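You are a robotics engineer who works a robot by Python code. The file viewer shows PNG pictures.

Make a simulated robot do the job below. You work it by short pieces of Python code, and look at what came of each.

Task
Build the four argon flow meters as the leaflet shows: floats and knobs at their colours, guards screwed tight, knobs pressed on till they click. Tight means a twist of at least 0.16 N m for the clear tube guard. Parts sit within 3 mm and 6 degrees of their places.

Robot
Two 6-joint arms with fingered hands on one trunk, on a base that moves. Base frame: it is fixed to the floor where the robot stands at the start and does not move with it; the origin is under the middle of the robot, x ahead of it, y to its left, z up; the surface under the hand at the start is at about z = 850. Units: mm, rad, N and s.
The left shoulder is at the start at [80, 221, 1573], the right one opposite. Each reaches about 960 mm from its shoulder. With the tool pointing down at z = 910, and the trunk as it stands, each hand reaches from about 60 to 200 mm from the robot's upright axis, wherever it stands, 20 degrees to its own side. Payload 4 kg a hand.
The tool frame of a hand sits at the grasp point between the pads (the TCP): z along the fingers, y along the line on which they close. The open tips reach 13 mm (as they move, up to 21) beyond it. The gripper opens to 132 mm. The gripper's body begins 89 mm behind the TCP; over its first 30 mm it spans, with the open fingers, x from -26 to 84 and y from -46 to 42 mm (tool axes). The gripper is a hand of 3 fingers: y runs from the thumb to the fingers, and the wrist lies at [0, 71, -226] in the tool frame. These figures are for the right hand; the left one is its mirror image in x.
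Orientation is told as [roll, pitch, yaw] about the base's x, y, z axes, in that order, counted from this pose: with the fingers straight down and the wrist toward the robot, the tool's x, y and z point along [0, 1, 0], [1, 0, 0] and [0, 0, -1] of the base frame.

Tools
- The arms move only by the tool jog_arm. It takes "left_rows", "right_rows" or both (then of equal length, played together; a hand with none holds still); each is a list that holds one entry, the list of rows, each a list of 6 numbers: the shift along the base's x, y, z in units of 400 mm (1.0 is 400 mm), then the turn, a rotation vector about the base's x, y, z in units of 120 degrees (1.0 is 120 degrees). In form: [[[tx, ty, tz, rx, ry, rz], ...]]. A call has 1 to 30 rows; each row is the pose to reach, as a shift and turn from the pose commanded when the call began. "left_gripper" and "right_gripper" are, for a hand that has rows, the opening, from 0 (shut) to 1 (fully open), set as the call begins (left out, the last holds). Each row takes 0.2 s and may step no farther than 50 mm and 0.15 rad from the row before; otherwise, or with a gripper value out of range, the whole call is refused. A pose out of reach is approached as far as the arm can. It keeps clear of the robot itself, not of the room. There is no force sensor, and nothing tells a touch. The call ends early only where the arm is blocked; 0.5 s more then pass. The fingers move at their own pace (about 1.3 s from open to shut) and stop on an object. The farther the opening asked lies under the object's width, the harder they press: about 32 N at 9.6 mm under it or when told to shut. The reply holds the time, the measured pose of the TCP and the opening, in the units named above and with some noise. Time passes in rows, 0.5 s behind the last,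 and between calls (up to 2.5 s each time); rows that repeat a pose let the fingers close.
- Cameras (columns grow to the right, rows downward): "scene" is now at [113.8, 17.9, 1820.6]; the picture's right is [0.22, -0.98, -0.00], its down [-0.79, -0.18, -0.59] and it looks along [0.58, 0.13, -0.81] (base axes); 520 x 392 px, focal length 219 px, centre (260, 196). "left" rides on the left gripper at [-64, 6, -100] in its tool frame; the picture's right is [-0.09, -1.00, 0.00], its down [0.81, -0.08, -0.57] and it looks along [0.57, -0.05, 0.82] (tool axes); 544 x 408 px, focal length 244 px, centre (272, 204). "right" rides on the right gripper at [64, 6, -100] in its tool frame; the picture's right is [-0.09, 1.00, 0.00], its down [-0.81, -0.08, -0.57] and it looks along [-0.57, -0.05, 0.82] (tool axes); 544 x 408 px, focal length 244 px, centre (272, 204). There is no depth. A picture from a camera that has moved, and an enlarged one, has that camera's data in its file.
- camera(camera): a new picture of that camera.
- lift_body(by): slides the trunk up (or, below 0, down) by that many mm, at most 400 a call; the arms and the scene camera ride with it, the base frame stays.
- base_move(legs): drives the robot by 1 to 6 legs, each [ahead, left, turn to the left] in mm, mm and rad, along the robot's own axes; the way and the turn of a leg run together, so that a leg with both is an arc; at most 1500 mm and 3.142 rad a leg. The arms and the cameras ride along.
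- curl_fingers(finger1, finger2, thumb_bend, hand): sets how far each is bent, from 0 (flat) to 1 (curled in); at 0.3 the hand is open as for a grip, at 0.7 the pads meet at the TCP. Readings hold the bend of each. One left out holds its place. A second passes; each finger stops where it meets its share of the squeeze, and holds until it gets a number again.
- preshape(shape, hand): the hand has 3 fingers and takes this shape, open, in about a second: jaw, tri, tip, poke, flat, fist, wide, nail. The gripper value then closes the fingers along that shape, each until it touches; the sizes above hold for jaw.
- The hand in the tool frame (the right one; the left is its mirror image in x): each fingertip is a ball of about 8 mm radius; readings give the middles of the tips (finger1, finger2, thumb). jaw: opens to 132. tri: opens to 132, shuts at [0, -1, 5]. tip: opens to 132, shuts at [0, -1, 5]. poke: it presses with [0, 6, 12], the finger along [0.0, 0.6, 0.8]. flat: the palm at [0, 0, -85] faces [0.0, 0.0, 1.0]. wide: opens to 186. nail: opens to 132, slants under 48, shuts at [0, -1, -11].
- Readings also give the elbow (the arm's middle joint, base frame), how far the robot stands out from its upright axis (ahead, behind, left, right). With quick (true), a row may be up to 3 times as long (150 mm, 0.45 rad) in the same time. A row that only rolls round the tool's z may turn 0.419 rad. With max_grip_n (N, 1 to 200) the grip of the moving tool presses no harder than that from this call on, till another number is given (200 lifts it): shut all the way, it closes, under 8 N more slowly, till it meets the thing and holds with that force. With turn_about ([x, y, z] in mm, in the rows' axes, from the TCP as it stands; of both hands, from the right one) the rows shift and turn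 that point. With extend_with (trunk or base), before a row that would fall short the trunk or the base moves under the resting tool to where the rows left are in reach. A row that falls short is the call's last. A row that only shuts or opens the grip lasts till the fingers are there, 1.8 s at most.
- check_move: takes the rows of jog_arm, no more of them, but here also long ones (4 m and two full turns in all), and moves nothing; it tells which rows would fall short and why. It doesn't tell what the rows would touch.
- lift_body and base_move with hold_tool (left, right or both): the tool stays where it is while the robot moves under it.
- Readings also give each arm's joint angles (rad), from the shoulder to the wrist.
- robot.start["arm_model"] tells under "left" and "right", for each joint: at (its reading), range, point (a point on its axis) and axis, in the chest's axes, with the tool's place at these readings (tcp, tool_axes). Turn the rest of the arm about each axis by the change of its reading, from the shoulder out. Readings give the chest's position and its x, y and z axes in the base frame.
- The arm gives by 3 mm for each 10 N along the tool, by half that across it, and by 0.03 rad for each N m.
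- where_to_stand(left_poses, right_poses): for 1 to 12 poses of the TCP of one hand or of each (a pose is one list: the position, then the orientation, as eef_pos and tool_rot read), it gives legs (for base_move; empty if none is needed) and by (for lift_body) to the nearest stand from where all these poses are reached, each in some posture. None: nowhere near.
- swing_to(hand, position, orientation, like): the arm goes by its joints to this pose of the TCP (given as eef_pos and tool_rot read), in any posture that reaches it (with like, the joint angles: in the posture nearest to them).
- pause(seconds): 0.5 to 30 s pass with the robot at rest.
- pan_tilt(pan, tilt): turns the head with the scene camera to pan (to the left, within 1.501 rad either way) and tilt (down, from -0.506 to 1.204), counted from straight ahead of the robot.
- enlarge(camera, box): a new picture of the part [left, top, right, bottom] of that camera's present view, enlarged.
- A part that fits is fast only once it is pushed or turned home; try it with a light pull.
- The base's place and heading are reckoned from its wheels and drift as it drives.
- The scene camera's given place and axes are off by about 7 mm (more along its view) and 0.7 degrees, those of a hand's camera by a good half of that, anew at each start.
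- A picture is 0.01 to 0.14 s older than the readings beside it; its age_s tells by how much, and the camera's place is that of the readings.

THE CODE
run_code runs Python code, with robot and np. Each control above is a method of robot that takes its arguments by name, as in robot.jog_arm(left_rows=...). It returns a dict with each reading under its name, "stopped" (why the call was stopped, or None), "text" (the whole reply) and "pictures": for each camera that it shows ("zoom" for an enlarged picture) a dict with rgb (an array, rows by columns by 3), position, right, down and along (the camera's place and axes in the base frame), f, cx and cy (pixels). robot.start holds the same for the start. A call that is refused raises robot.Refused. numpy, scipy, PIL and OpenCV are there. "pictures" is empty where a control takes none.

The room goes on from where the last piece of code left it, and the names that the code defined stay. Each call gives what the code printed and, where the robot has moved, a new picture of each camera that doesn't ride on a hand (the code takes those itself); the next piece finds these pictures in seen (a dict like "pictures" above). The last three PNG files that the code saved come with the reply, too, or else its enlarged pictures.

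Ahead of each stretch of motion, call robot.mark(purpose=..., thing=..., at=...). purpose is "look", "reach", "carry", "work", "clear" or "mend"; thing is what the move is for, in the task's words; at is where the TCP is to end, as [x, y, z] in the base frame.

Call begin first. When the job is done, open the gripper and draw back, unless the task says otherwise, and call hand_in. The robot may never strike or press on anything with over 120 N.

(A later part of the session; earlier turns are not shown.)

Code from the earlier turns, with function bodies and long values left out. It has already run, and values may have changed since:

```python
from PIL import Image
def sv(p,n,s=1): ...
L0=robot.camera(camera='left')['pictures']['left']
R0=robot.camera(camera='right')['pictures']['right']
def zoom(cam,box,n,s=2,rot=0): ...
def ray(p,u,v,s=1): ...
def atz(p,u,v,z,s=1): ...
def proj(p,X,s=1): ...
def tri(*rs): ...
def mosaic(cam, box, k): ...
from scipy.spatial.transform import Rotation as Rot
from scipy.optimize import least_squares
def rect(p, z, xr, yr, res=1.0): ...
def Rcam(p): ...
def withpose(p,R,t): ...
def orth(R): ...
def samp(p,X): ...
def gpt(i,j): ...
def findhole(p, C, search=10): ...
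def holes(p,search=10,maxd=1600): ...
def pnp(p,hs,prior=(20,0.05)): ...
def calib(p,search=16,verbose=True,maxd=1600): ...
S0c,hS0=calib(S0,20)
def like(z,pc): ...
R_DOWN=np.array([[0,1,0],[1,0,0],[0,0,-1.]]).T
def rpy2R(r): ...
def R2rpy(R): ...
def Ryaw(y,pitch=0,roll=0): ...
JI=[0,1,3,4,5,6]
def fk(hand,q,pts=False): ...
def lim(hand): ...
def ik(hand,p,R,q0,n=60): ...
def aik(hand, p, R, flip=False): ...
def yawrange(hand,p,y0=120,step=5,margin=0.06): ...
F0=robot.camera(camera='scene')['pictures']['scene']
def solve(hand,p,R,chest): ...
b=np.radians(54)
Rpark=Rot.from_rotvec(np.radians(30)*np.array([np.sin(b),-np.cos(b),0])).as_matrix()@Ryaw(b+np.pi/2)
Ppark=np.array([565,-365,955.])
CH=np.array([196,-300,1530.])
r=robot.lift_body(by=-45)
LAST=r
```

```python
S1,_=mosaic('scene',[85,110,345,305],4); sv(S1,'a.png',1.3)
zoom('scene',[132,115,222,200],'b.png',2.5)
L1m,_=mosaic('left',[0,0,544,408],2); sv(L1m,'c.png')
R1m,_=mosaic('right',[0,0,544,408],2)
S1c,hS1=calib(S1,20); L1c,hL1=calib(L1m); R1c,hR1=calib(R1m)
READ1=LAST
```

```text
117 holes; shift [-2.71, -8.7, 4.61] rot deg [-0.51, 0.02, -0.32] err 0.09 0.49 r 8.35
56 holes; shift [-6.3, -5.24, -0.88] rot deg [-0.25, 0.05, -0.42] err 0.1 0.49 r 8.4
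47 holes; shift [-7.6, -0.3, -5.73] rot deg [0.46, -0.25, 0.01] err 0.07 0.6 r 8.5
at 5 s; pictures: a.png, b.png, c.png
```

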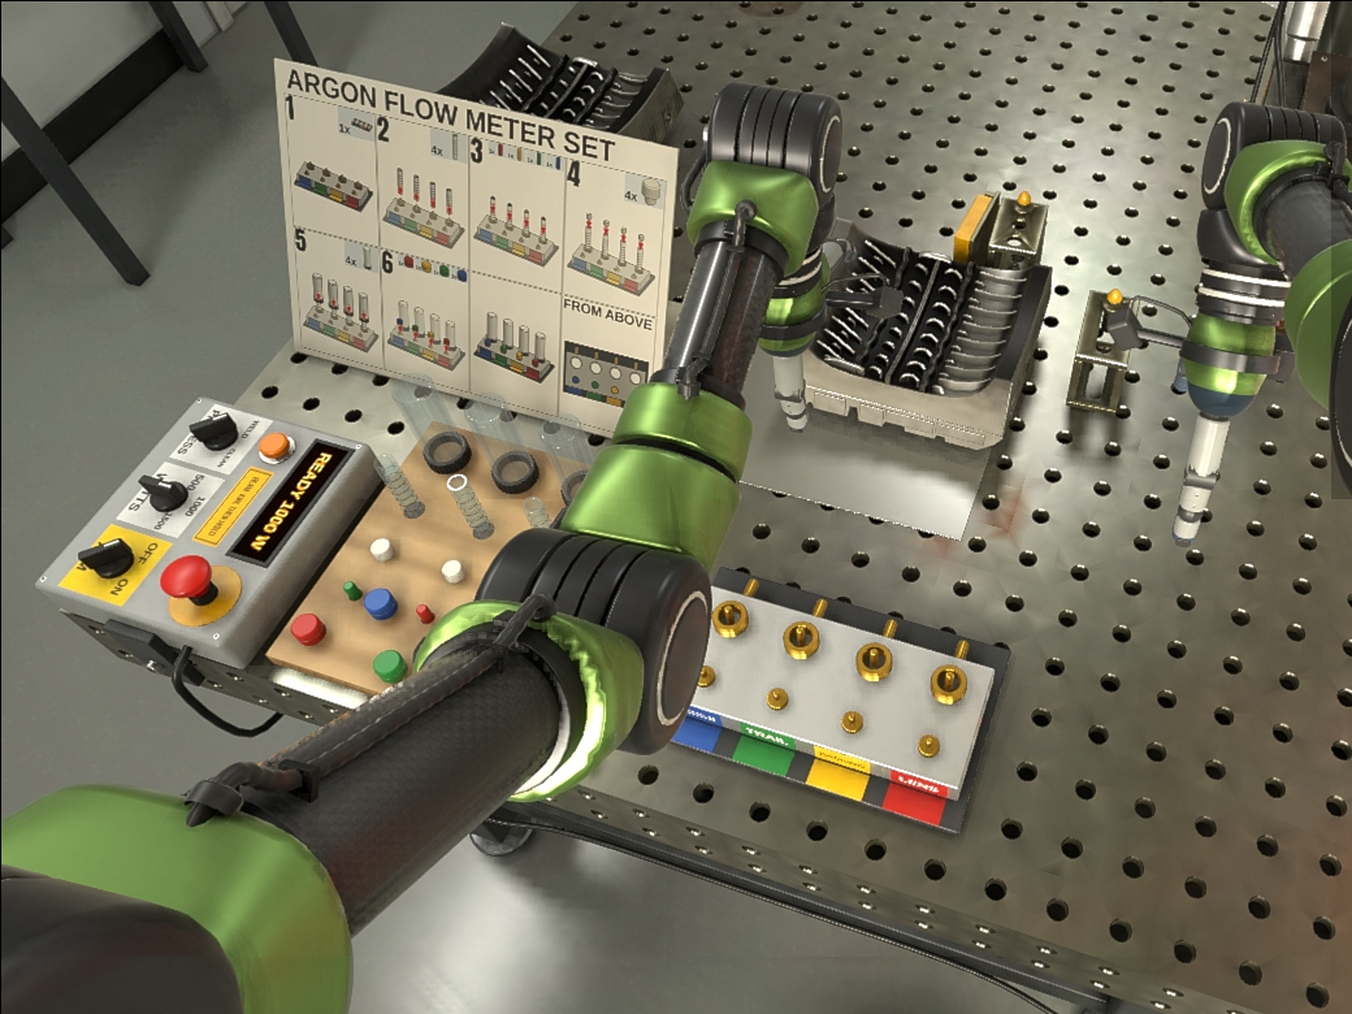

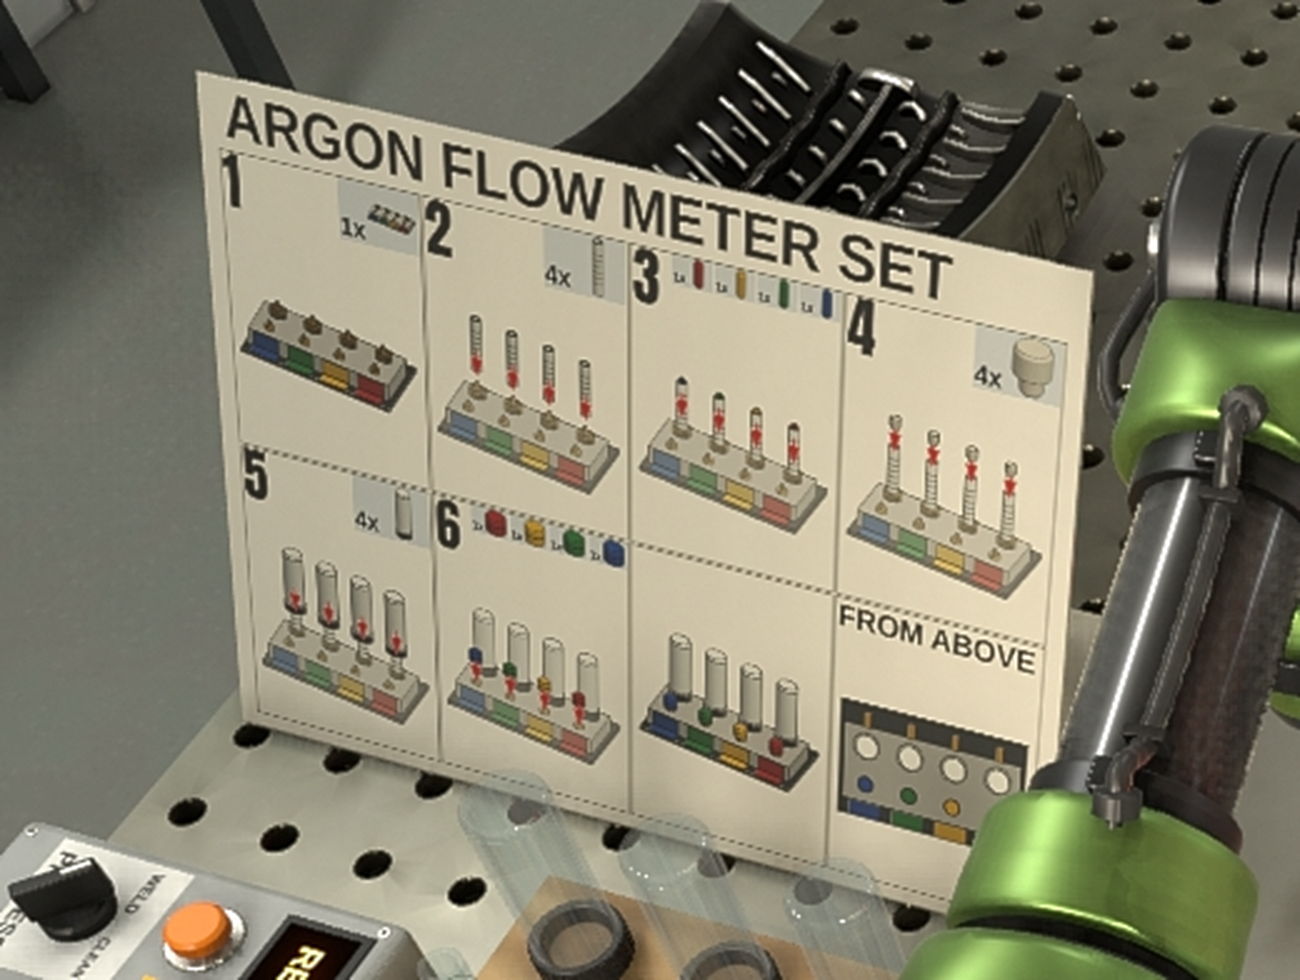

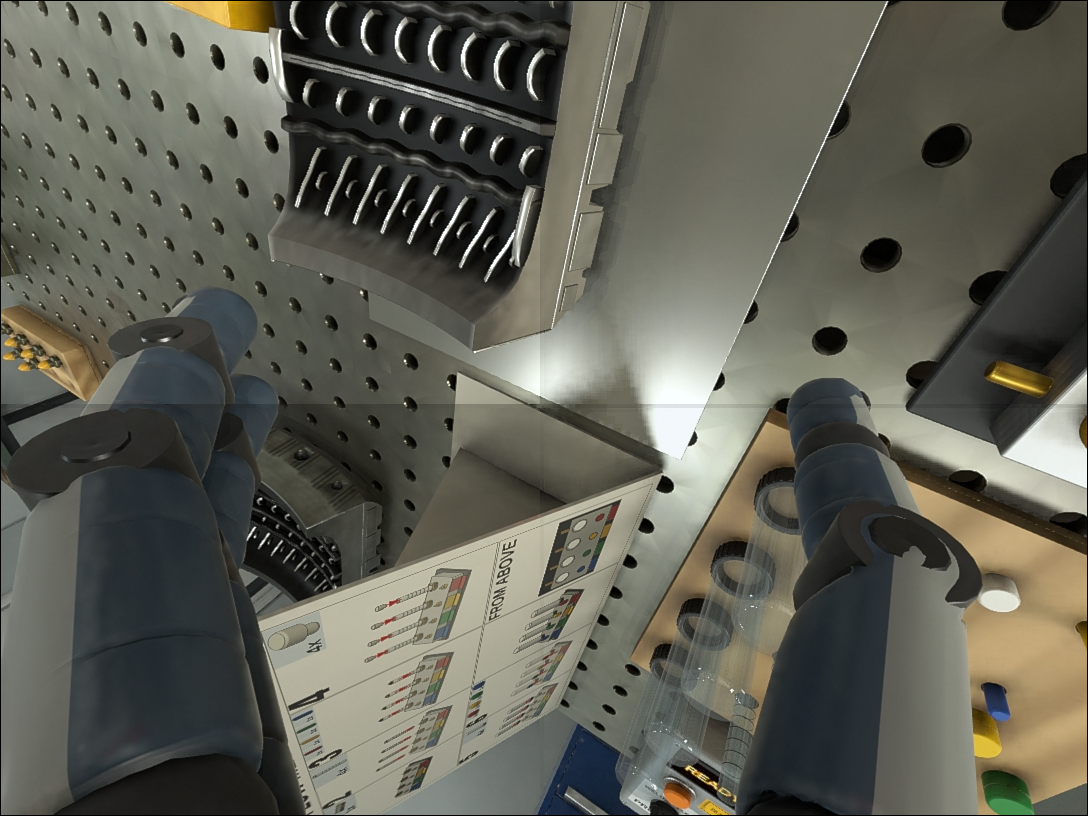

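```python
print('leaflet top right',tri(ray(S0c,599,210,1.3),ray(S1c,679,149,1.3)),'top left',tri(ray(S0c,210,131,1.3),ray(S1c,275,59,1.3)))
def chest(r): return np.array(r['chest position'],float),orth(np.array(r['chest axes']).T)
def qof(r,h): return np.array(r[h+'_joint angles'])[JI]
def pose(r,h): return np.array(r[h+'_eef_pos'],float),rpy2R(r[h+'_tool_rot'])
def fkw(h,q,r):
    c,A=chest(r); t,R=fk(h,q); return c+A@t,A@R
def ikw(h,p,R,q0,r):
    c,A=chest(r); return ik(h,A.T@(np.array(p,float)-c),A.T@R,q0)
print(fkw('left',qof(LAST,'left'),LAST)[0],pose(LAST,'left')[0],fkw('right',qof(LAST,'right'),LAST)[0],pose(LAST,'right')[0])
q0=qof(LAST,'left'); q1,ok=ikw('left',[757,64,1025],Ryaw(np.radians(-120)),[0.18,0.2,1.45,-0.55,-1.21,-2.19],LAST); print(q1,ok)
for s in np.linspace(0,1,11):
    p,R=fkw('left',q0+(q1-q0)*s,LAST); print(round(s,1),p.round(0),np.degrees(R2rpy(R)).round(0),'fing',(p+R@[0,40,10]).round(0),'thumb',(p+R@[0,-40,10]).round(0),'cam',(p+R@[-80,6,-100]).round(0))
q0=qof(LAST,'right'); q1r,ok=ikw('right',Ppark,Rpark,[-0.56,-0.49,2.08,-0.59,-0.95,-1.57],LAST); print(q1r,ok)
for s in np.linspace(0,1,11):
    p,R=fkw('right',q0+(q1r-q0)*s,LAST); print(round(s,1),p.round(0),np.degrees(R2rpy(R)).round(0),'fing',(p+R@[0,80,10]).round(0),'thumb',(p+R@[0,-80,10]).round(0))
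```

```text
leaflet top right (array([1053.24,   75.87, 1114.74]), [1.1, 1.1]) top left (array([1091.54,  493.93, 1114.6 ]), [0.7, 0.7])
[ 914.94  -82.87 1066.  ] [ 918.3  -82.6 1062.1] [ 863.67 -402.   1060.7 ] [ 866.8 -400.7 1058.7]
[ 0.19  0.23  1.68 -0.51 -1.43 -2.34] True
0.0 [ 915.  -83. 1066.] [  0. -29.  -0.] fing [ 955.  -83. 1077.] thumb [ 885.  -83. 1038.] cam [ 872. -163. 1156.]
0.1 [ 916.  -80. 1062.] [  1. -32. -12.] fing [ 955.  -88. 1075.] thumb [ 888.  -73. 1032.] cam [ 853. -150. 1148.]
0.2 [ 912.  -76. 1058.] [  4. -34. -26.] fing [ 948.  -92. 1073.] thumb [ 888.  -63. 1028.] cam [ 831. -134. 1139.]
0.3 [ 904.  -70. 1054.] [  8. -35. -40.] fing [ 934.  -93. 1069.] thumb [ 884.  -51. 1023.] cam [ 809. -114. 1129.]
0.4 [ 890.  -62. 1049.] [ 12. -33. -54.] fing [ 915.  -92. 1063.] thumb [ 875.  -38. 1019.] cam [ 787.  -90. 1120.]
0.5 [ 873.  -51. 1043.] [ 15. -29. -67.] fing [ 891.  -86. 1054.] thumb [ 864.  -22. 1015.] cam [ 766.  -62. 1112.]
0.6 [ 853.  -36. 1037.] [ 16. -24. -79.] fing [ 864.  -75. 1044.] thumb [ 850.   -3. 1011.] cam [ 746.  -32. 1106.]
0.7 [ 831.  -17. 1030.] [ 16. -18. -90.] fing [ 833.  -58. 1034.] thumb [ 834.   18. 1009.] cam [ 727.    1. 1104.]
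0.8 [ 807.    6. 1026.] [  12.  -12. -100.] fing [ 801.  -35. 1024.] thumb [ 816.   42. 1008.] cam [ 711.   34. 1106.]
0.9 [ 782.   33. 1023.] [   7.   -5. -110.] fing [ 769.   -5. 1017.] thumb [ 797.   69. 1010.] cam [ 697.   68. 1113.]
1.0 [ 757.   64. 1025.] [   0.   -0. -120.] fing [ 737.   29. 1015.] thumb [ 777.   99. 1015.] cam [ 685.   99. 1125.]
[-0.57 -0.48  2.08 -0.59 -0.96 -1.56] True
0.0 [ 864. -402. 1061.] [-0.  0.  0.] fing [ 944. -402. 1050.] thumb [ 784. -402. 1051.]
0.1 [ 874. -377. 1004.] [ 3. -8. 11.] fing [ 953. -361. 1005.] thumb [ 797. -391.  983.]
0.2 [ 871. -354.  957.] [  3. -16.  23.] fing [ 944. -322.  969.] thumb [ 803. -382.  926.]
0.3 [ 856. -334.  920.] [  1. -22.  37.] fing [ 918. -287.  941.] thumb [ 799. -376.  880.]
0.4 [ 829. -319.  892.] [ -4. -27.  52.] fing [ 876. -259.  920.] thumb [ 789. -371.  847.]
0.5 [ 793. -309.  876.] [-10. -30.  69.] fing [ 821. -241.  907.] thumb [ 771. -370.  827.]
0.6 [ 750. -307.  869.] [-18. -29.  86.] fing [ 757. -233.  899.] thumb [ 749. -373.  822.]
0.7 [ 702. -312.  874.] [-24. -25. 103.] fing [ 689. -237.  899.] thumb [ 722. -378.  832.]
0.8 [ 654. -324.  889.] [-29. -18. 118.] fing [ 621. -253.  906.] thumb [ 692. -386.  856.]
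0.9 [ 607. -342.  916.] [-31. -10. 132.] fing [ 557. -279.  921.] thumb [ 662. -397.  894.]
1.0 [ 565. -365.  955.] [-30.  -0. 144.] fing [ 503. -314.  946.] thumb [ 633. -408.  946.]
at 5 s; pictures: none, as the robot has not moved
```

```python
CMD={h:pose(LAST,h) for h in ('left','right')}
CMD['left']=(CMD['left'][0],Ryaw(0,-0.498)); 
def to_rows(h,path):
    p0,R0_=CMD[h]
    return [np.concatenate([(p-p0)/400,Rot.from_matrix(R@R0_.T).as_rotvec()/np.radians(120)]).tolist() for p,R in path]
def ease(n):
    # trapezoid-like speed profile
    t=(np.arange(n)+0.5)/n; v=np.minimum(1,np.minimum(t,1-t)/0.25); v=np.sin(v*np.pi/2); s=np.cumsum(v); return s/s[-1]
def steps(h,path):
    pp=[CMD[h]]+list(path)
    return max(np.linalg.norm(a[0]-b[0]) for a,b in zip(pp,pp[1:])),max(Rot.from_matrix(a[1]@b[1].T).magnitude() for a,b in zip(pp,pp[1:]))
def trace(h,path,r=None,verbose=False):
    r=r or LAST; q=qof(r,h); L=lim(h); mm=9; out=[]
    for p,R in path:
        q2,ok=ikw(h,p,R,q,r); m=min((q2-L[:,0]).min(),(L[:,1]-q2).min()); mm=min(mm,m if ok else -1)
        if verbose: print(p.round(0),q2,ok)
        q=q2
    return round(mm,2),q
n=24; S=ease(n)
q0=qof(LAST,'left'); pL0=CMD['left'][0]; pL1=np.array([757,64,1025.]); RL1=Ryaw(np.radians(-120))
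dR=CMD['left'][1]@fkw('left',q0,LAST)[1].T
pathL=[]
for s in S:
    R=Ryaw(np.radians(-120)*s)@R_DOWN.T@Ryaw(0,-0.498*(1-s**1.6))
    pathL.append((pL0+(pL1-pL0)*s+np.array([0,-25,25])*np.sin(np.pi*s),R))
print(steps('left',pathL),trace('left',pathL,verbose=True))
q0=qof(LAST,'right'); e0=CMD['right'][0]-fkw('right',q0,LAST)[0]; e1=Ppark-fkw('right',q1r,LAST)[0]
pathR=[]
for s in S:
    w=np.array([s,s**1.25,s**0.75,s,s,s]); p,R=fkw('right',q0+(q1r-q0)*w,LAST)
    p=p+e0*(1-s)+e1*s; pathR.append((p+np.array([0,-70,0])*np.sin(np.pi*s),R))
for p,R in pathR[::2]: print(p.round(0),'fing',(p+R@[0,80,10]).round(0),'thumb',(p+R@[0,-80,10]).round(0))
print(steps('right',pathR))
print(robot.check_move(left_rows=[to_rows('left',pathL)],right_rows=[to_rows('right',pathR)])['text'])
```

```text
[ 917.  -82. 1062.] [ 0.    0.66  1.14 -0.   -2.   -0.02] True
[ 914.  -81. 1063.] [ 0.01  0.65  1.16 -0.01 -2.01 -0.07] True
[ 909.  -79. 1064.] [ 0.02  0.64  1.18 -0.03 -2.01 -0.15] False
[ 903.  -76. 1066.] [ 0.03  0.62  1.21 -0.05 -2.01 -0.25] False
[ 895.  -72. 1068.] [ 0.04  0.61  1.24 -0.08 -2.01 -0.37] False
[ 887.  -68. 1069.] [ 0.05  0.6   1.26 -0.12 -2.01 -0.5 ] False
[ 879.  -64. 1070.] [ 0.06  0.6   1.28 -0.16 -2.01 -0.64] False
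[ 870.  -59. 1071.] [ 0.07  0.59  1.29 -0.2  -2.01 -0.77] False
[ 862.  -54. 1071.] [ 0.08  0.58  1.3  -0.24 -2.01 -0.9 ] False
[ 854.  -48. 1071.] [ 0.09  0.58  1.32 -0.28 -2.01 -1.03] False
[ 846.  -41. 1070.] [ 0.09  0.57  1.33 -0.33 -2.01 -1.16] False
[ 838.  -34. 1069.] [ 0.1   0.56  1.35 -0.37 -2.01 -1.29] False
[ 829.  -27. 1066.] [ 0.1   0.54  1.36 -0.41 -2.   -1.41] True
[ 821.  -18. 1064.] [ 0.11  0.52  1.38 -0.45 -1.96 -1.53] True
[ 813.   -9. 1060.] [ 0.11  0.5   1.41 -0.48 -1.92 -1.64] True
[ 805.    0. 1056.] [ 0.12  0.47  1.44 -0.51 -1.87 -1.75] True
[ 797.   11. 1052.] [ 0.12  0.44  1.47 -0.53 -1.81 -1.86] True
[ 788.   21. 1047.] [ 0.13  0.41  1.51 -0.54 -1.74 -1.96] True
[ 780.   32. 1041.] [ 0.14  0.37  1.55 -0.55 -1.67 -2.06] True
[ 773.   42. 1036.] [ 0.15  0.33  1.59 -0.55 -1.6  -2.15] True
[ 766.   51. 1032.] [ 0.16  0.29  1.63 -0.54 -1.53 -2.23] True
[ 761.   58. 1028.] [ 0.18  0.26  1.65 -0.53 -1.48 -2.28] True
[ 758.   63. 1026.] [ 0.18  0.24  1.67 -0.52 -1.44 -2.32] True
[ 757.   64. 1025.] [ 0.19  0.23  1.68 -0.51 -1.43 -2.34] True
(np.float64(14.514381211656914), 0.11209155069918367) (-1, array([ 0.19,  0.23,  1.68, -0.51, -1.43, -2.34]))
[ 884. -397. 1068.] fing [ 964. -396. 1062.] thumb [ 804. -398. 1054.]
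[ 938. -385. 1093.] fing [1018. -377. 1103.] thumb [ 863. -393. 1064.]
[ 978. -371. 1107.] fing [1051. -349. 1135.] thumb [ 914. -390. 1061.]
[ 988. -358. 1102.] fing [1048. -322. 1143.] thumb [ 940. -388. 1046.]
[ 972. -346. 1085.] fing [1015. -297. 1132.] thumb [ 940. -388. 1023.]
[ 935. -337. 1059.] fing [ 961. -277. 1107.] thumb [ 921. -387.  998.]
[ 882. -330. 1030.] fing [ 890. -262. 1073.] thumb [ 886. -388.  973.]
[ 818. -328. 1001.] fing [ 807. -256. 1035.] thumb [ 839. -389.  952.]
[ 746. -331.  976.] fing [ 717. -259.  999.] thumb [ 783. -392.  938.]
[ 670. -340.  959.] fing [ 626. -273.  969.] thumb [ 721. -397.  933.]
[ 606. -353.  953.] fing [ 550. -295.  952.] thumb [ 667. -403.  938.]
[ 570. -364.  955.] fing [ 509. -312.  947.] thumb [ 637. -407.  945.]
(np.float64(39.109179825015076), 0.14885416207451996)
left hand would fall short: row 3, 4, 5, 6, 7, 8, 9, 10, 11, 12, 13, 14, 15 (row 3: joint 5 at its end (1 is at the shoulder); short by 5.0 mm and 0.052 rad; another posture of the arm reaches the last pose; with extend_with the robot looks for a place from which the rows are in reach)
right hand would fall short: row 4, 5, 6, 7, 8, 9, 10, 11, 12, 13, 14, 15, 16, 17, 18, 19, 20, 21, 22, 23, 24 (row 4: joint 3 at its end (1 is at the shoulder); short by 7.0 mm and 0.052 rad; another posture of the arm reaches the last pose; with extend_with the robot looks for a place from which the rows are in reach)
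left fingertips at the last pose, as now bent (base frame): [[708.0, 6.0, 1021.0], [729.0, -6.0, 1021.0], [793.0, 129.0, 1022.0]]
right fingertips at the last pose, as now bent (base frame): [[498.0, -330.0, 946.0], [510.0, -313.0, 958.0], [624.0, -409.0, 953.0]]
at 5 s; pictures: scene
```

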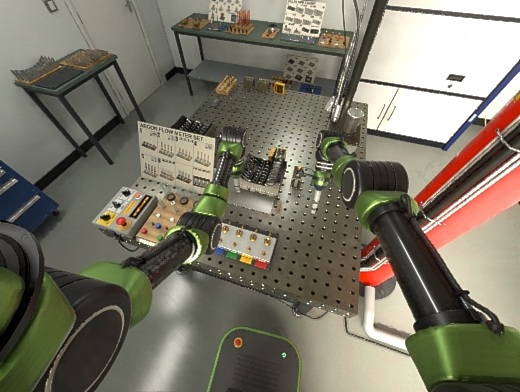

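```python
q0=qof(LAST,'right')
for P in ([640,-440,1090],[600,-420,1100],[560,-400,1080],[600,-440,1130]):
    qq,ok=ikw('right',P,Rpark,q1r,LAST); zs=[]
    for s in np.linspace(0,1,21):
        p,R=fkw('right',q0+(qq-q0)*s,LAST); zs.append((min((p+R@[0,80,10])[2],(p+R@[0,-80,10])[2]),p.round(0).tolist()))
    print(P,qq,ok,min(zs))
q0=qof(LAST,'left'); e0=CMD['left'][0]-fkw('left',q0,LAST)[0]; e1=pL1-fkw('left',q1,LAST)[0]
pathL=[]
for s in ease(24):
    p,R=fkw('left',q0+(q1-q0)*s,LAST); p=p+e0*(1-s)+e1*s+np.array([0,0,22])*np.sin(np.pi*s**1.3)
    pathL.append((p,R))
pathL[-1]=(pL1,RL1)
print(steps('left',pathL),trace('left',pathL))
print(robot.check_move(left_rows=[to_rows('left',pathL)])['text'])
```

```text
[640, -440, 1090] [-0.14 -0.29  2.35 -0.18 -1.23 -2.19] True (np.float64(922.7036959166427), [859.0, -357.0, 982.0])
[600, -420, 1100] [-0.26 -0.39  2.45 -0.27 -1.26 -2.09] True (np.float64(913.4414123175262), [838.0, -338.0, 971.0])
[560, -400, 1080] [-0.42 -0.51  2.46 -0.4  -1.21 -1.9 ] True (np.float64(883.479087969975), [807.0, -318.0, 937.0])
[600, -440, 1130] [-0.17 -0.36  2.53 -0.2  -1.35 -2.19] True (np.float64(933.6044752508199), [864.0, -352.0, 991.0])
(np.float64(18.960150770375442), 0.11680212502167008) (np.float64(0.02), array([ 0.19,  0.23,  1.68, -0.51, -1.43, -2.34]))
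every row is in reach
left fingertips at the last pose, as now bent (base frame): [[708.0, 6.0, 1021.0], [729.0, -6.0, 1021.0], [793.0, 129.0, 1022.0]]
at 5 s; pictures: scene
```

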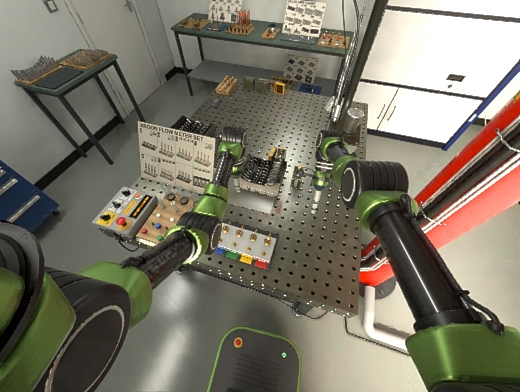

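```python
q0=qof(LAST,'right')
print('gauge foot',atz(S1c,1093,413,850,1.3),'mould corner',atz(S1c,990,450,850,1.3))
for P,R in (([760,-450,1080],Ryaw(np.radians(115))),([720,-450,1080],Ryaw(np.radians(130))),([780,-450,1070],Ryaw(np.radians(110),0,-0.2)),([680,-440,1060],Ryaw(np.radians(135),0,-0.1))):
    qq,ok=ikw('right',P,R,q1r,LAST); zs=[]; xm=0
    for s in np.linspace(0,1,21):
        p,Rr=fkw('right',q0+(qq-q0)*s,LAST); zs.append((round(min((p+Rr@[0,80,10])[2],(p+Rr@[0,-80,10])[2])),p.round(0).tolist())); xm=max(xm,(p+Rr@[0,80,10])[0])
    print(P,qq,ok,min(zs),xm)
```

```text
gauge foot [1049.08 -331.93  850.  ] mould corner [ 979.09 -236.13  850.  ]
[760, -450, 1080] [-0.29  0.33  1.71 -0.72 -1.84 -1.98] True (1000, [893.0, -372.0, 1034.0]) 970.1134666028131
[720, -450, 1080] [-0.31  0.19  1.9  -0.65 -1.74 -2.19] True (987, [875.0, -356.0, 1027.0]) 969.42979632793
[780, -450, 1070] [-0.28  0.27  1.75 -0.69 -1.72 -1.78] True (987, [899.0, -379.0, 1024.0]) 975.8152759956323
[680, -440, 1060] [-0.33  0.02  2.05 -0.58 -1.63 -2.15] True (958, [859.0, -345.0, 1001.0]) 966.7781070008969
at 5 s; pictures: none, as the robot has not moved
```

```python
Pm=np.array([680,-440,1060.]); Rm=Ryaw(np.radians(135),0,-0.1)
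robot.mark(purpose='clear',thing='right hand out of the work space, its camera toward the base',at=Ppark.tolist())
r=robot.swing_to(hand='right',position=Pm.tolist(),orientation=R2rpy(Rm).tolist(),like=[-0.33,0.02,0,2.05,-0.58,-1.63,-2.15]); LAST=r
print(r['text'])
CMD['right']=(Pm,Rm)
def line(a,b,S):
    rv=Rot.from_matrix(b[1]@a[1].T).as_rotvec()
    return [(a[0]+(b[0]-a[0])*s,Rot.from_rotvec(rv*s).as_matrix()@a[1]) for s in S]
pathR=line(CMD['right'],(Ppark,Rpark),ease(14)); pathR+= [pathR[-1]]*10
print(trace('right',pathR))
print(robot.check_move(left_rows=[to_rows('left',pathL)],right_rows=[to_rows('right',pathR)])['text'])
```

```text
time_s: 8.9
left_eef_pos: [918.7, -82.9, 1061.8]
left_tool_rot: [0.001, -0.497, 0.001]
left_finger_gap: 131.9
left_shape: jaw
left_bend: [0.3, 0.3, 0.3]
left_fingertips: [[-11.9, 73.9, 5.2], [11.4, 74.1, 4.0], [0.7, -75.0, 3.8]]
left_joint angles: [0.0, 0.649, 0.0, 1.157, 0.0, -2.004, 0.0]
left_elbow: [529.1, -82.8, 1254.9]
right_eef_pos: [680.7, -439.7, 1060.0]
right_tool_rot: [-0.096, -0.004, 2.357]
right_finger_gap: 131.9
right_shape: jaw
right_bend: [0.3, 0.3, 0.3]
right_fingertips: [[11.7, 74.1, 4.8], [-12.2, 74.3, 5.0], [-0.3, -75.0, 3.5]]
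right_joint angles: [-0.332, 0.016, 0.0, 2.059, -0.576, -1.634, -2.157]
right_elbow: [309.9, -510.3, 1154.7]
trunk travel left (down, up): [-781.0, 59.0]
robot x, y, heading: [191.6, -300.6, 0.001]
stands out: [806.0, 290.0, 293.0, 312.0]
chest position: [195.6, -303.5, 1528.3]
chest axes: [[1.0, -0.0005, -0.0027], [0.0005, 1.0, -0.0002], [0.0027, 0.0002, 1.0]]
head pan, tilt: [0.222, 0.935]
(np.float64(0.39), array([-0.57, -0.48,  2.08, -0.59, -0.96, -1.57]))
every row is in reach
left fingertips at the last pose, as now bent (base frame): [[708.0, 6.0, 1021.0], [729.0, -6.0, 1021.0], [793.0, 129.0, 1022.0]]
right fingertips at the last pose, as now bent (base frame): [[500.0, -328.0, 945.0], [513.0, -311.0, 957.0], [627.0, -407.0, 952.0]]
at 9 s; pictures: scene
```

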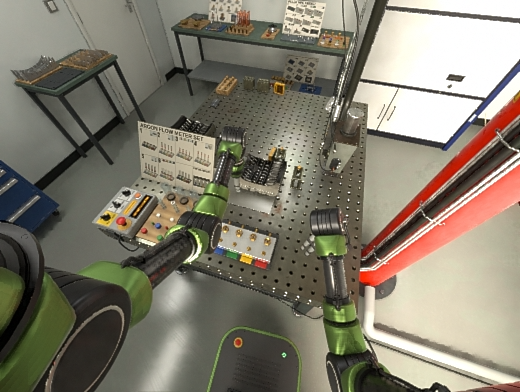

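```python
R2m,_=mosaic('right',[0,0,544,408],2); R2c,hR2=calib(R2m); READ2=LAST
LOG=[]
def play(path,grip=None,force=None,h='left',other=None,show=True,**kw):
    global LAST
    out=None
    for k in range(0,len(path),30):
        seg=path[k:k+30]; a={h+'_rows':[to_rows(h,seg)]}
        if other is not None: a['right_rows']=[to_rows('right',other)]
        if grip is not None and k==0: a[h+'_gripper']=float(np.clip(grip/132,0,1))
        if force is not None and k==0: a['max_grip_n']=force
        r=robot.jog_arm(**a,**kw); LAST=r
        CMD[h]=seg[-1]
        if other is not None: CMD['right']=other[-1]
        LOG.append((CMD[h],{k_:v for k_,v in r.items() if k_ not in('pictures',)}))
        if r['stopped']: print('STOPPED',r['stopped']); print(r['text']); break
    p,R=pose(r,h)
    if show: print('t',r['time_s'],'pos',p,'err',(p-CMD[h][0]).round(1),'rot err',np.degrees(Rot.from_matrix(R@CMD[h][1].T).as_rotvec()).round(2),'gap',r[h+'_finger_gap'],r[h+'_fingertips'])
    return r
robot.mark(purpose='reach',thing='flow tube',at=[757,64,935])
r=play(pathL,grip=36,other=pathR); print(r['text']); print(r['pictures'].keys())
READ3=r
L3m,_=mosaic('left',[0,0,544,408],2); sv(L3m,'a.png'); R3m,_=mosaic('right',[0,0,544,408],2); sv(R3m,'b.png')
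L3c,hL3=calib(L3m); R3c,hR3=calib(R3m)
```

```text
34 holes; shift [-8.59, -7.12, -6.99] rot deg [0.49, -0.3, -0.09] err 0.57 3.29 r 8.57
t 14.9 pos [ 755.9   63.6 1023.6] err [-1.1 -0.4 -1.4] rot err [-0.02  0.08 -0.09] gap 36.2 [[-12.1, 24.6, 4.5], [11.6, 26.0, 5.9], [0.3, -26.8, 3.7]]
time_s: 14.9
left_eef_pos: [755.9, 63.6, 1023.6]
left_tool_rot: [-0.001, -0.001, -2.096]
left_finger_gap: 36.2
left_shape: jaw
left_bend: [0.59, 0.59, 0.59]
left_fingertips: [[-12.1, 24.6, 4.5], [11.6, 26.0, 5.9], [0.3, -26.8, 3.7]]
left_joint angles: [0.187, 0.227, 0.0, 1.689, -0.513, -1.433, -2.337]
left_elbow: [390.6, -62.4, 1171.0]
right_eef_pos: [564.3, -365.6, 955.8]
right_tool_rot: [-0.517, 0.0, 2.513]
right_finger_gap: 131.9
right_shape: jaw
right_bend: [0.3, 0.3, 0.3]
right_fingertips: [[11.7, 74.1, 4.8], [-12.2, 74.3, 5.0], [-0.3, -75.0, 3.5]]
right_joint angles: [-0.576, -0.483, 0.0, 2.086, -0.599, -0.972, -1.564]
right_elbow: [154.2, -600.3, 1179.5]
left joints allow a turn about the tool's z of: [0.524, -1.047]
right joints allow a turn about the tool's z of: [1.92, -0.524]
trunk travel left (down, up): [-781.0, 59.0]
robot x, y, heading: [191.6, -300.6, 0.001]
stands out: [609.0, 290.0, 431.0, 370.0]
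chest position: [192.9, -302.2, 1527.6]
chest axes: [[1.0, -0.0004, -0.0015], [0.0004, 1.0, -0.0003], [0.0015, 0.0003, 1.0]]
head pan, tilt: [0.222, 0.935]
dict_keys([])
6 holes; shift [-5.32, -0.39, -1.63] rot deg [0.4, 0.21, -0.24] err 0.04 0.05 r 8.12
17 holes; shift [-3.55, -3.11, -4.94] rot deg [-0.14, 0.46, 0.17] err 0.04 0.35 r 8.61
at 15 s; pictures: scene, a.png, b.png
```

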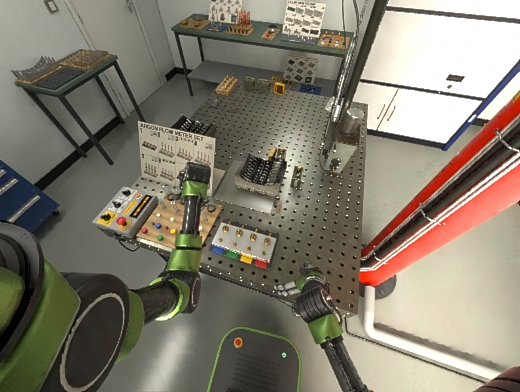

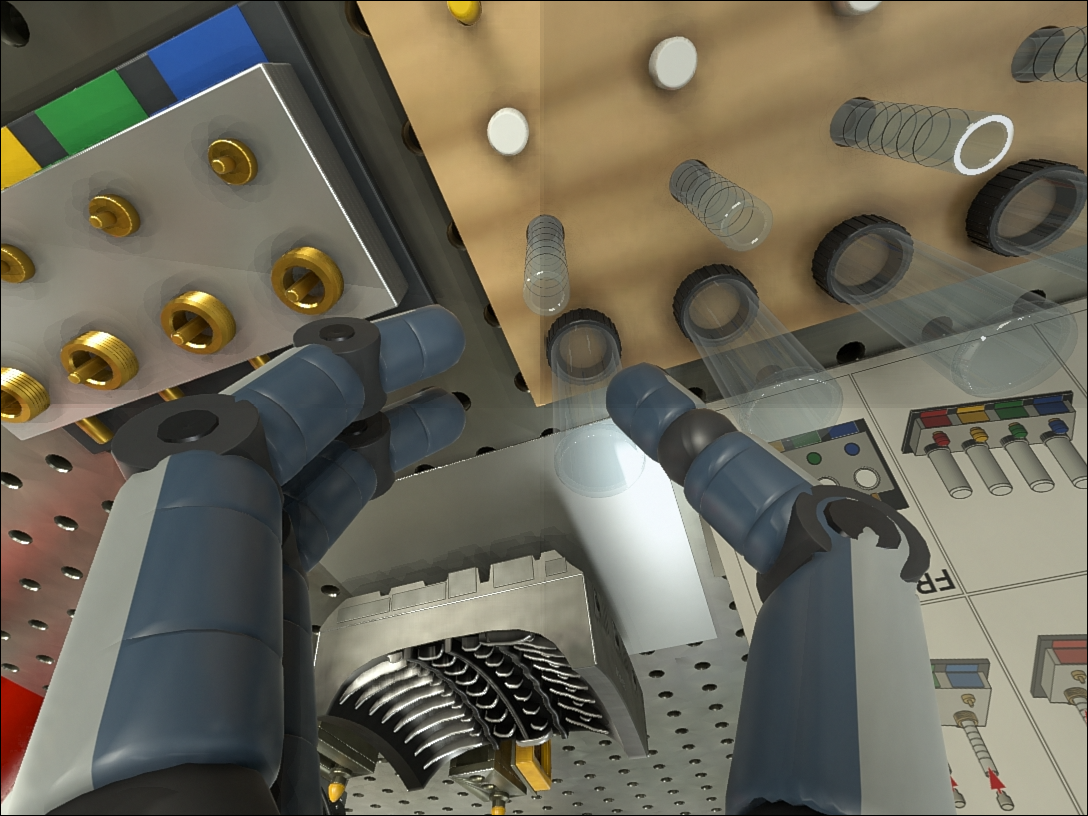

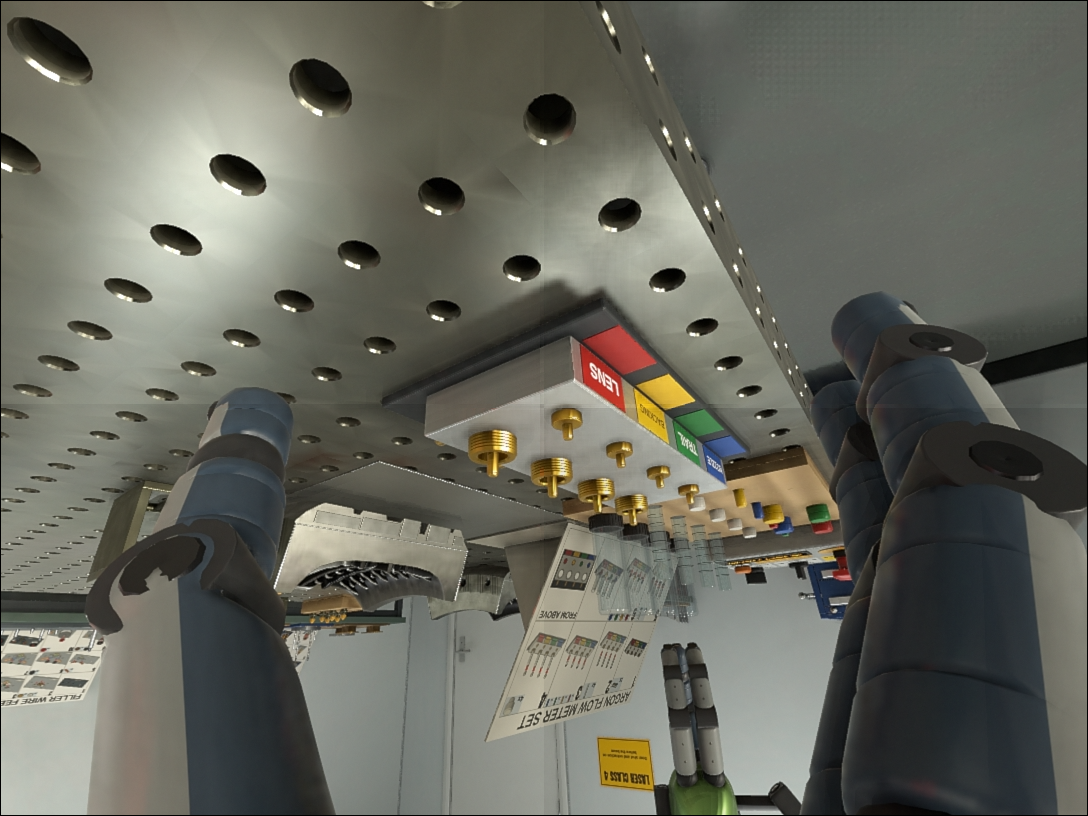

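```python
R2c,hR2=calib(withpose(R2m,Rcam(R2m),R2m['position']+np.array([-4,-3,-5])),8)
for P,rd,h in ((L1m,READ1,'left'),(L3m,READ3,'left'),(R1m,READ1,'right'),(R2m,READ2,'right'),(R3m,READ3,'right')):
    p,R=pose(rd,h); print(h,(R.T@(P['position']-p)).round(2),(R.T@Rcam(P)).round(4).tolist())
```

```text
59 holes; shift [-0.16, -1.15, 0.03] rot deg [-0.11, 0.51, 0.03] err 0.07 0.24 r 8.5
left [-63.06   4.6  -99.27] [[-0.0912, 0.8158, 0.571], [-0.9958, -0.0746, -0.0527], [-0.0004, -0.5735, 0.8192]]
left [ -64.66    5.96 -101.53] [[-0.093, 0.8133, 0.5744], [-0.9956, -0.0766, -0.0527], [0.0011, -0.5768, 0.817]]
right [  62.8     6.79 -100.88] [[-0.0933, -0.8145, -0.5728], [0.9956, -0.0769, -0.0528], [-0.0011, -0.5752, 0.818]]
right [ 66.17   6.87 -99.88] [[-0.0944, -0.8136, -0.5738], [0.9956, -0.0771, -0.0545], [0.0, -0.5764, 0.8173]]
right [ 64.18   6.72 -98.61] [[-0.0941, -0.8147, -0.5722], [0.9956, -0.0758, -0.0559], [0.0021, -0.575, 0.8183]]
at 15 s; pictures: none, as the robot has not moved
```

```python
for k in range(5):
    r=robot.camera(camera='left'); P=r['pictures']['left']
    if k==0: print(r.keys())
    if 'left_eef_pos' in r:
        p,R=pose(r,'left'); print(r['time_s'],p,r['left_tool_rot'],P['position'],(R.T@(P['position']-p)).round(2),r.get('chest position'))
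    else: print(P['position'],r['text'])
```

```text
dict_keys(['stopped', 'text', 'taken', 'pictures'])
[ 697.1   90.9 1125.2] taken
[ 697.1   90.9 1125.2] taken
[ 697.1   90.9 1125.2] taken
[ 697.1   90.9 1125.2] taken
[ 697.1   90.9 1125.2] taken
at 15 s; pictures: none, as the robot has not moved
```

```python
OBS=[('left',L1m,hL1),('left',L3m,hL3),('right',R1m,hR1),('right',R2m,hR2),('right',R3m,hR3)]
OBS=[(h,P,np.array([gpt(a[0],a[1]) for a in hs]),np.array([a[2] for a in hs])) for h,P,hs in OBS]
PIV=np.array([720,0,850.])
def mkcam(P,E,T,N=np.zeros(6)):
    R=orth(Rcam(P)); t=np.array(P['position'],float)
    t=t+R@E[:3]+N[:3]; R=Rot.from_rotvec(N[3:]).as_matrix()@R@Rot.from_rotvec(E[3:]).as_matrix()
    Q=Rot.from_rotvec([0,0,T[3]]).as_matrix()
    return withpose(P,Q@R,Q@(t-PIV)+PIV+T[:3])
def handeye(sp=0.4,sr=0.0012):
    n=len(OBS)
    def res(x):
        o=[]
        for k,(h,P,X,U) in enumerate(OBS):
            E=x[:6] if h=='left' else x[6:12]; N=x[16+6*k:22+6*k]
            c=mkcam(P,E,x[12:16],N); d=np.linalg.norm(X-c['position'],axis=1)
            o+=[((proj(c,X)-U)*(d/P['f'])[:,None]).ravel()/0.15,N[:3]/sp,N[3:]/sr]
        o+=[x[0:3]/3,x[3:6]/0.006,x[6:9]/3,x[9:12]/0.006]
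        return np.concatenate(o)
    sc=np.array([1,1,1,.003,.003,.003]*2+[1,1,1,.003]+[1,1,1,.003,.003,.003]*n)
    f=least_squares(res,np.zeros(16+6*n),x_scale=sc,loss='soft_l1')
    x=f.x; sd=np.sqrt(np.diag(np.linalg.inv(f.jac.T@f.jac)))
    print('EL',x[:3],np.degrees(x[3:6]),'sd',sd[:3],np.degrees(sd[3:6])); print('ER',x[6:9],np.degrees(x[9:12])); print('T',x[12:15],np.degrees(x[15]),'sd',sd[12:15])
    for k in range(n): print(OBS[k][0],x[16+6*k:19+6*k],np.degrees(x[19+6*k:22+6*k]))
    return {'left':x[:6],'right':x[6:12]},x[12:16]
EE,TG=handeye()
```

```text
EL [ 0.78 -0.93 -4.09] [0.36 0.01 0.19] sd [0.61 0.76 1.33] [0.06 0.07 0.08]
ER [-2.7  -1.94  0.66] [0.46 0.28 0.06]
T [-4.28 -1.62 -3.2 ] -0.10981172954589614 sd [0.61 0.37 1.47]
left [ 0.03 -0.15  0.09] [ 0.01 -0.03 -0.  ]
left [ 0.14  0.02 -0.04] [ 0.04 -0.    0.  ]
right [-0.1   0.15 -0.87] [0.03 0.05 0.01]
right [0.15 0.01 0.03] [-0.01 -0.   -0.  ]
right [-0.25 -0.03  0.39] [0.08 0.03 0.03]
at 15 s; pictures: none, as the robot has not moved
```

```python
from PIL import ImageDraw
MT={'left':(np.array([-64,6,-100.]),None),'right':(np.array([64,6,-100.]),None)}
def nomR(sg):
    Ra=[(pose(rd,h)[1].T@Rcam(P)) for P,rd,h in ((L0,robot.start,'left'),(L1m,READ1,'left'),(L3m,READ3,'left'))] if sg<0 else [(pose(rd,h)[1].T@Rcam(P)) for P,rd,h in ((R0,robot.start,'right'),(R1m,READ1,'right'),(R2m,READ2,'right'),(R3m,READ3,'right'))]
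    return orth(np.mean(Ra,0))
print(nomR(-1).round(4).tolist(),nomR(1).round(4).tolist())
al=np.array([64,-6,100.]); 
for P,rd,h in ((L0,robot.start,'left'),(R0,robot.start,'right')):
    p,R=pose(rd,h); print(h,(R.T@(P['position']-p)).round(2))
RC=orth((nomR(-1)+np.diag([-1,1,1])@nomR(1)@np.diag([-1,1,1]))/2); print(RC.round(4).tolist())
def b2g(p,R=None):
    Q=Rot.from_rotvec([0,0,TG[3]]).as_matrix(); q=Q@(np.asarray(p,float)-PIV)+PIV+TG[:3]
    return q if R is None else (q,Q@R)
def g2b(p,R=None):
    Q=Rot.from_rotvec([0,0,TG[3]]).as_matrix(); q=Q.T@(np.asarray(p,float)-PIV-TG[:3])+PIV
    return q if R is None else (q,Q.T@R)
def tcp_from(P):
    R=orth(Rcam(P))@RC.T; return P['position']-R@MT['left'][0],R
def circ(c,r,ax=(0,0,1),n=72):
    ax=np.array(ax,float); ax/=np.linalg.norm(ax); u=np.cross(ax,[1,0.3,0.1]); u/=np.linalg.norm(u); v=np.cross(ax,u)
    t=np.linspace(0,2*np.pi,n+1); return np.asarray(c,float)+r*(np.outer(np.cos(t),u)+np.outer(np.sin(t),v))
def ball(P,c,r):
    d=np.asarray(c)-P['position']; L=np.linalg.norm(d); return circ(c-d/L*r*r/L,r*np.sqrt(1-(r/L)**2),d)
def draw(P,curves,name,s=2,rot=0,crop=None,dots=True):
    im=Image.fromarray(np.asarray(P['rgb']).astype(np.uint8)); im=im.resize((int(im.width*s),int(im.height*s)),Image.BICUBIC); d=ImageDraw.Draw(im)
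    for c in curves:
        col=(255,0,255)
        if isinstance(c,tuple): c,col=c
        uv=proj(P,np.atleast_2d(c),s)-0.5
        if len(uv)==1: u,v=uv[0]; d.line([u-6,v,u+6,v],fill=col); d.line([u,v-6,u,v+6],fill=col)
        elif dots and len(uv)>20:
            for u,v in uv[::2]: d.ellipse([u-1,v-1,u+1,v+1],fill=col)
        else: d.line([tuple(a) for a in uv],fill=col,width=1)
    if crop: im=im.crop(crop)
    if rot: im=im.rotate(rot,expand=True)
    if name: im.save(name)
    return im
def zat(cam,Pc,X,k=6):
    # enlarged picture centred on X, with the corrected pose of Pc
    W,H=(520,392) if cam=='scene' else (544,408); f0=219.35 if cam=='scene' else 244.5
    q=dict(Pc); q['f'],q['cx'],q['cy']=f0,W/2,H/2
    u,v=proj(q,X); w,h=W/k,H/k; l=float(np.clip(u-w/2,0,W-w)); t=float(np.clip(v-h/2,0,H-h))
    z=robot.enlarge(camera=cam,box=[l,t,l+w,t+h])['pictures']['zoom']
    return like(z,Pc)
Lc=mkcam(L3m,EE['left'],TG); tp,tR=b2g(*tcp_from(L3m)); print(tp)
tips=[tp+tR@np.array(t) for t in LAST['left_fingertips']]
z=zat('left',Lc,tp+tR@[0,0,4],3); draw(z,[ball(z,t,8) for t in tips],'a.png',2.5)
z=zat('right',R3c,tp+[0,0,20],6); draw(z,[ball(z,t,8) for t in tips],'b.png',2.5,180)
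```

```text
[[-0.0922, 0.8147, 0.5725], [-0.9957, -0.0758, -0.0525], [0.0006, -0.5749, 0.8182]] [[-0.0937, -0.8143, -0.5729], [0.9956, -0.0766, -0.054], [0.0001, -0.5754, 0.8179]]
left [-64.16   5.87 -99.42]
right [  63.8     4.   -100.46]
[[-0.0929, 0.8145, 0.5727], [-0.9957, -0.0762, -0.0532], [0.0003, -0.5751, 0.8181]]
[ 751.34   62.13 1022.06]
at 15 s; pictures: a.png, b.png
```

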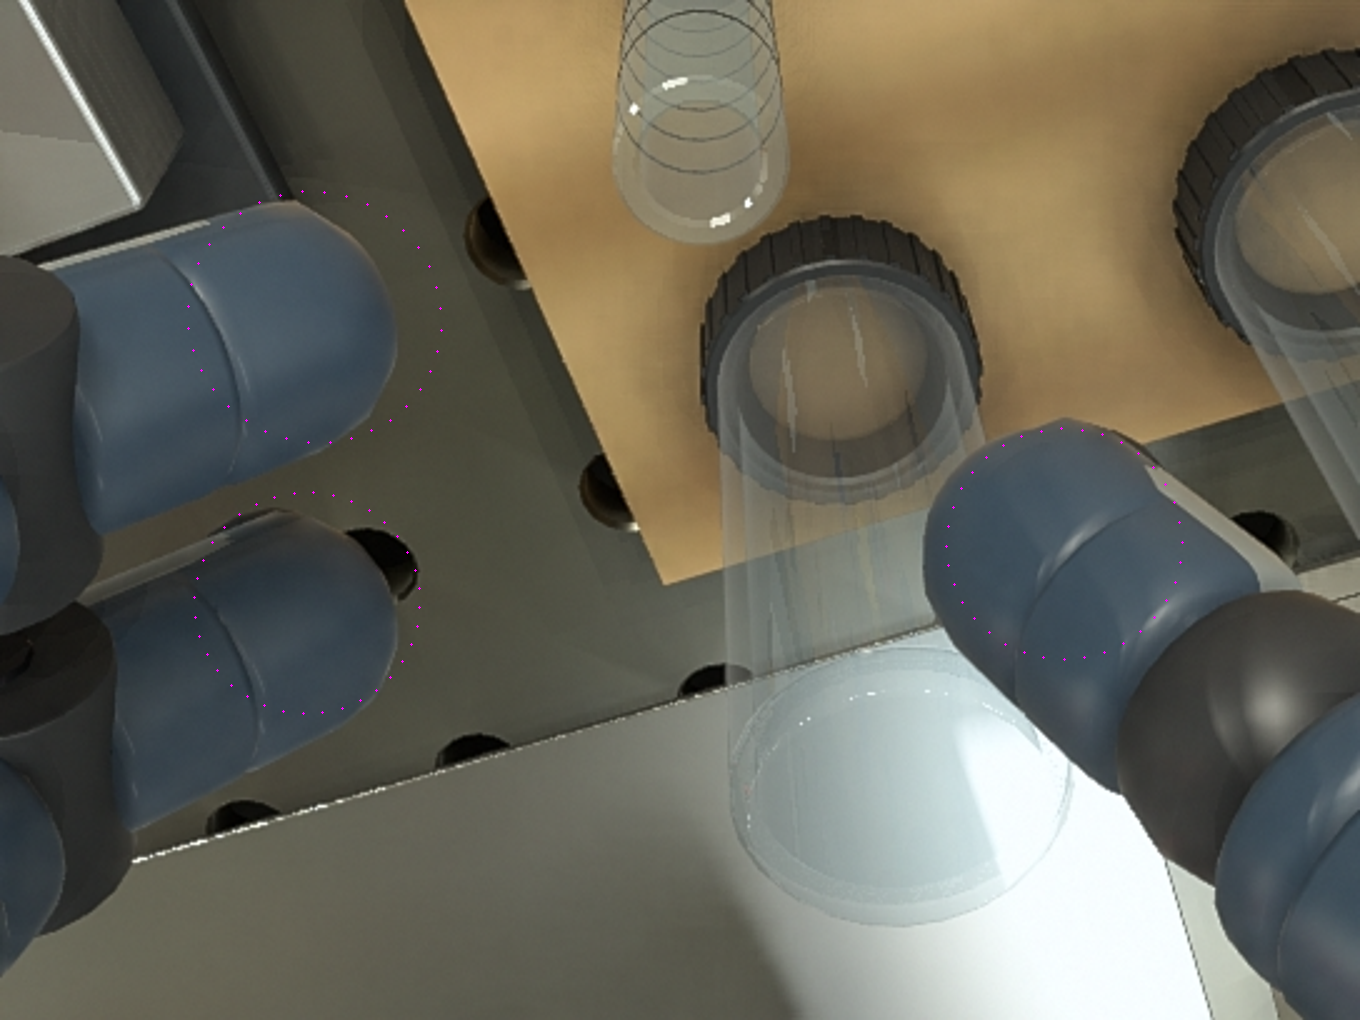

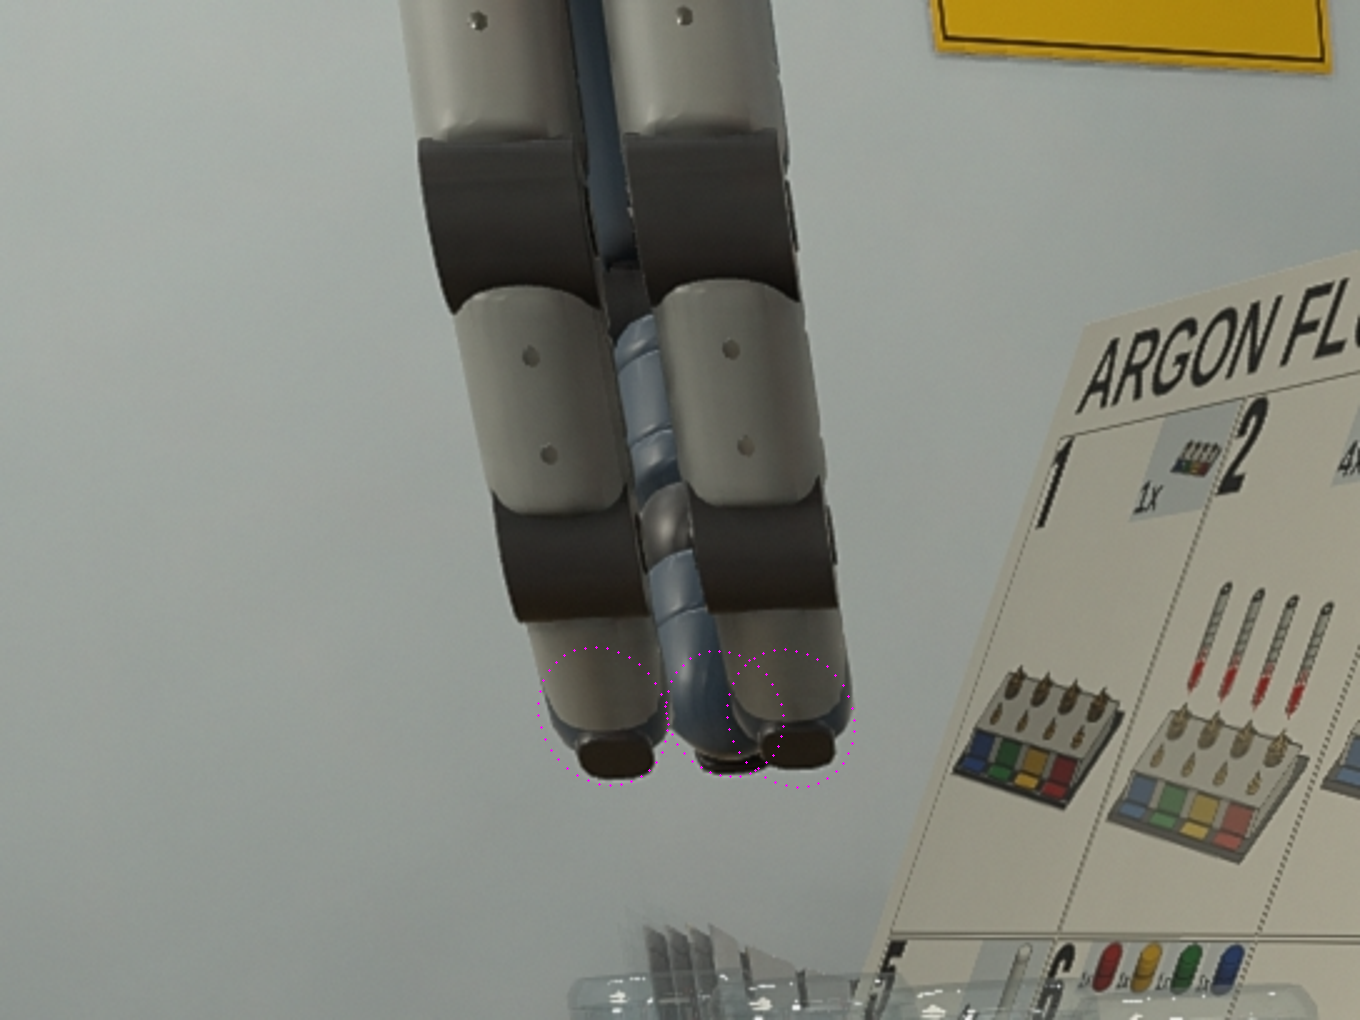

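```python
R3k,_=mosaic('right',[0,0,544,300],4); R3kc,hR3k=calib(withpose(R3k,Rcam(R3c),R3c['position']),4); print(R3kc['position'],R3c['position'])
OB=R3kc
zo1=zat('right',OB,[690,-225,897],6); draw(zo1,[],'a.png',2.5,180)
zo2=zat('right',OB,[760,80,920],6); draw(zo2,[],'b.png',2.5,180)
zl3=zat('left',Lc,[700,-70,895],4); draw(zl3,[],'c.png',2.5)
```

```text
30 holes; shift [-0.03, 0.01, 0.11] rot deg [-0.02, 0.01, 0.01] err 0.04 0.13 r 8.58
[ 493.82 -449.31 1004.98] [ 493.85 -449.31 1004.86]
at 15 s; pictures: a.png, b.png, c.png
```

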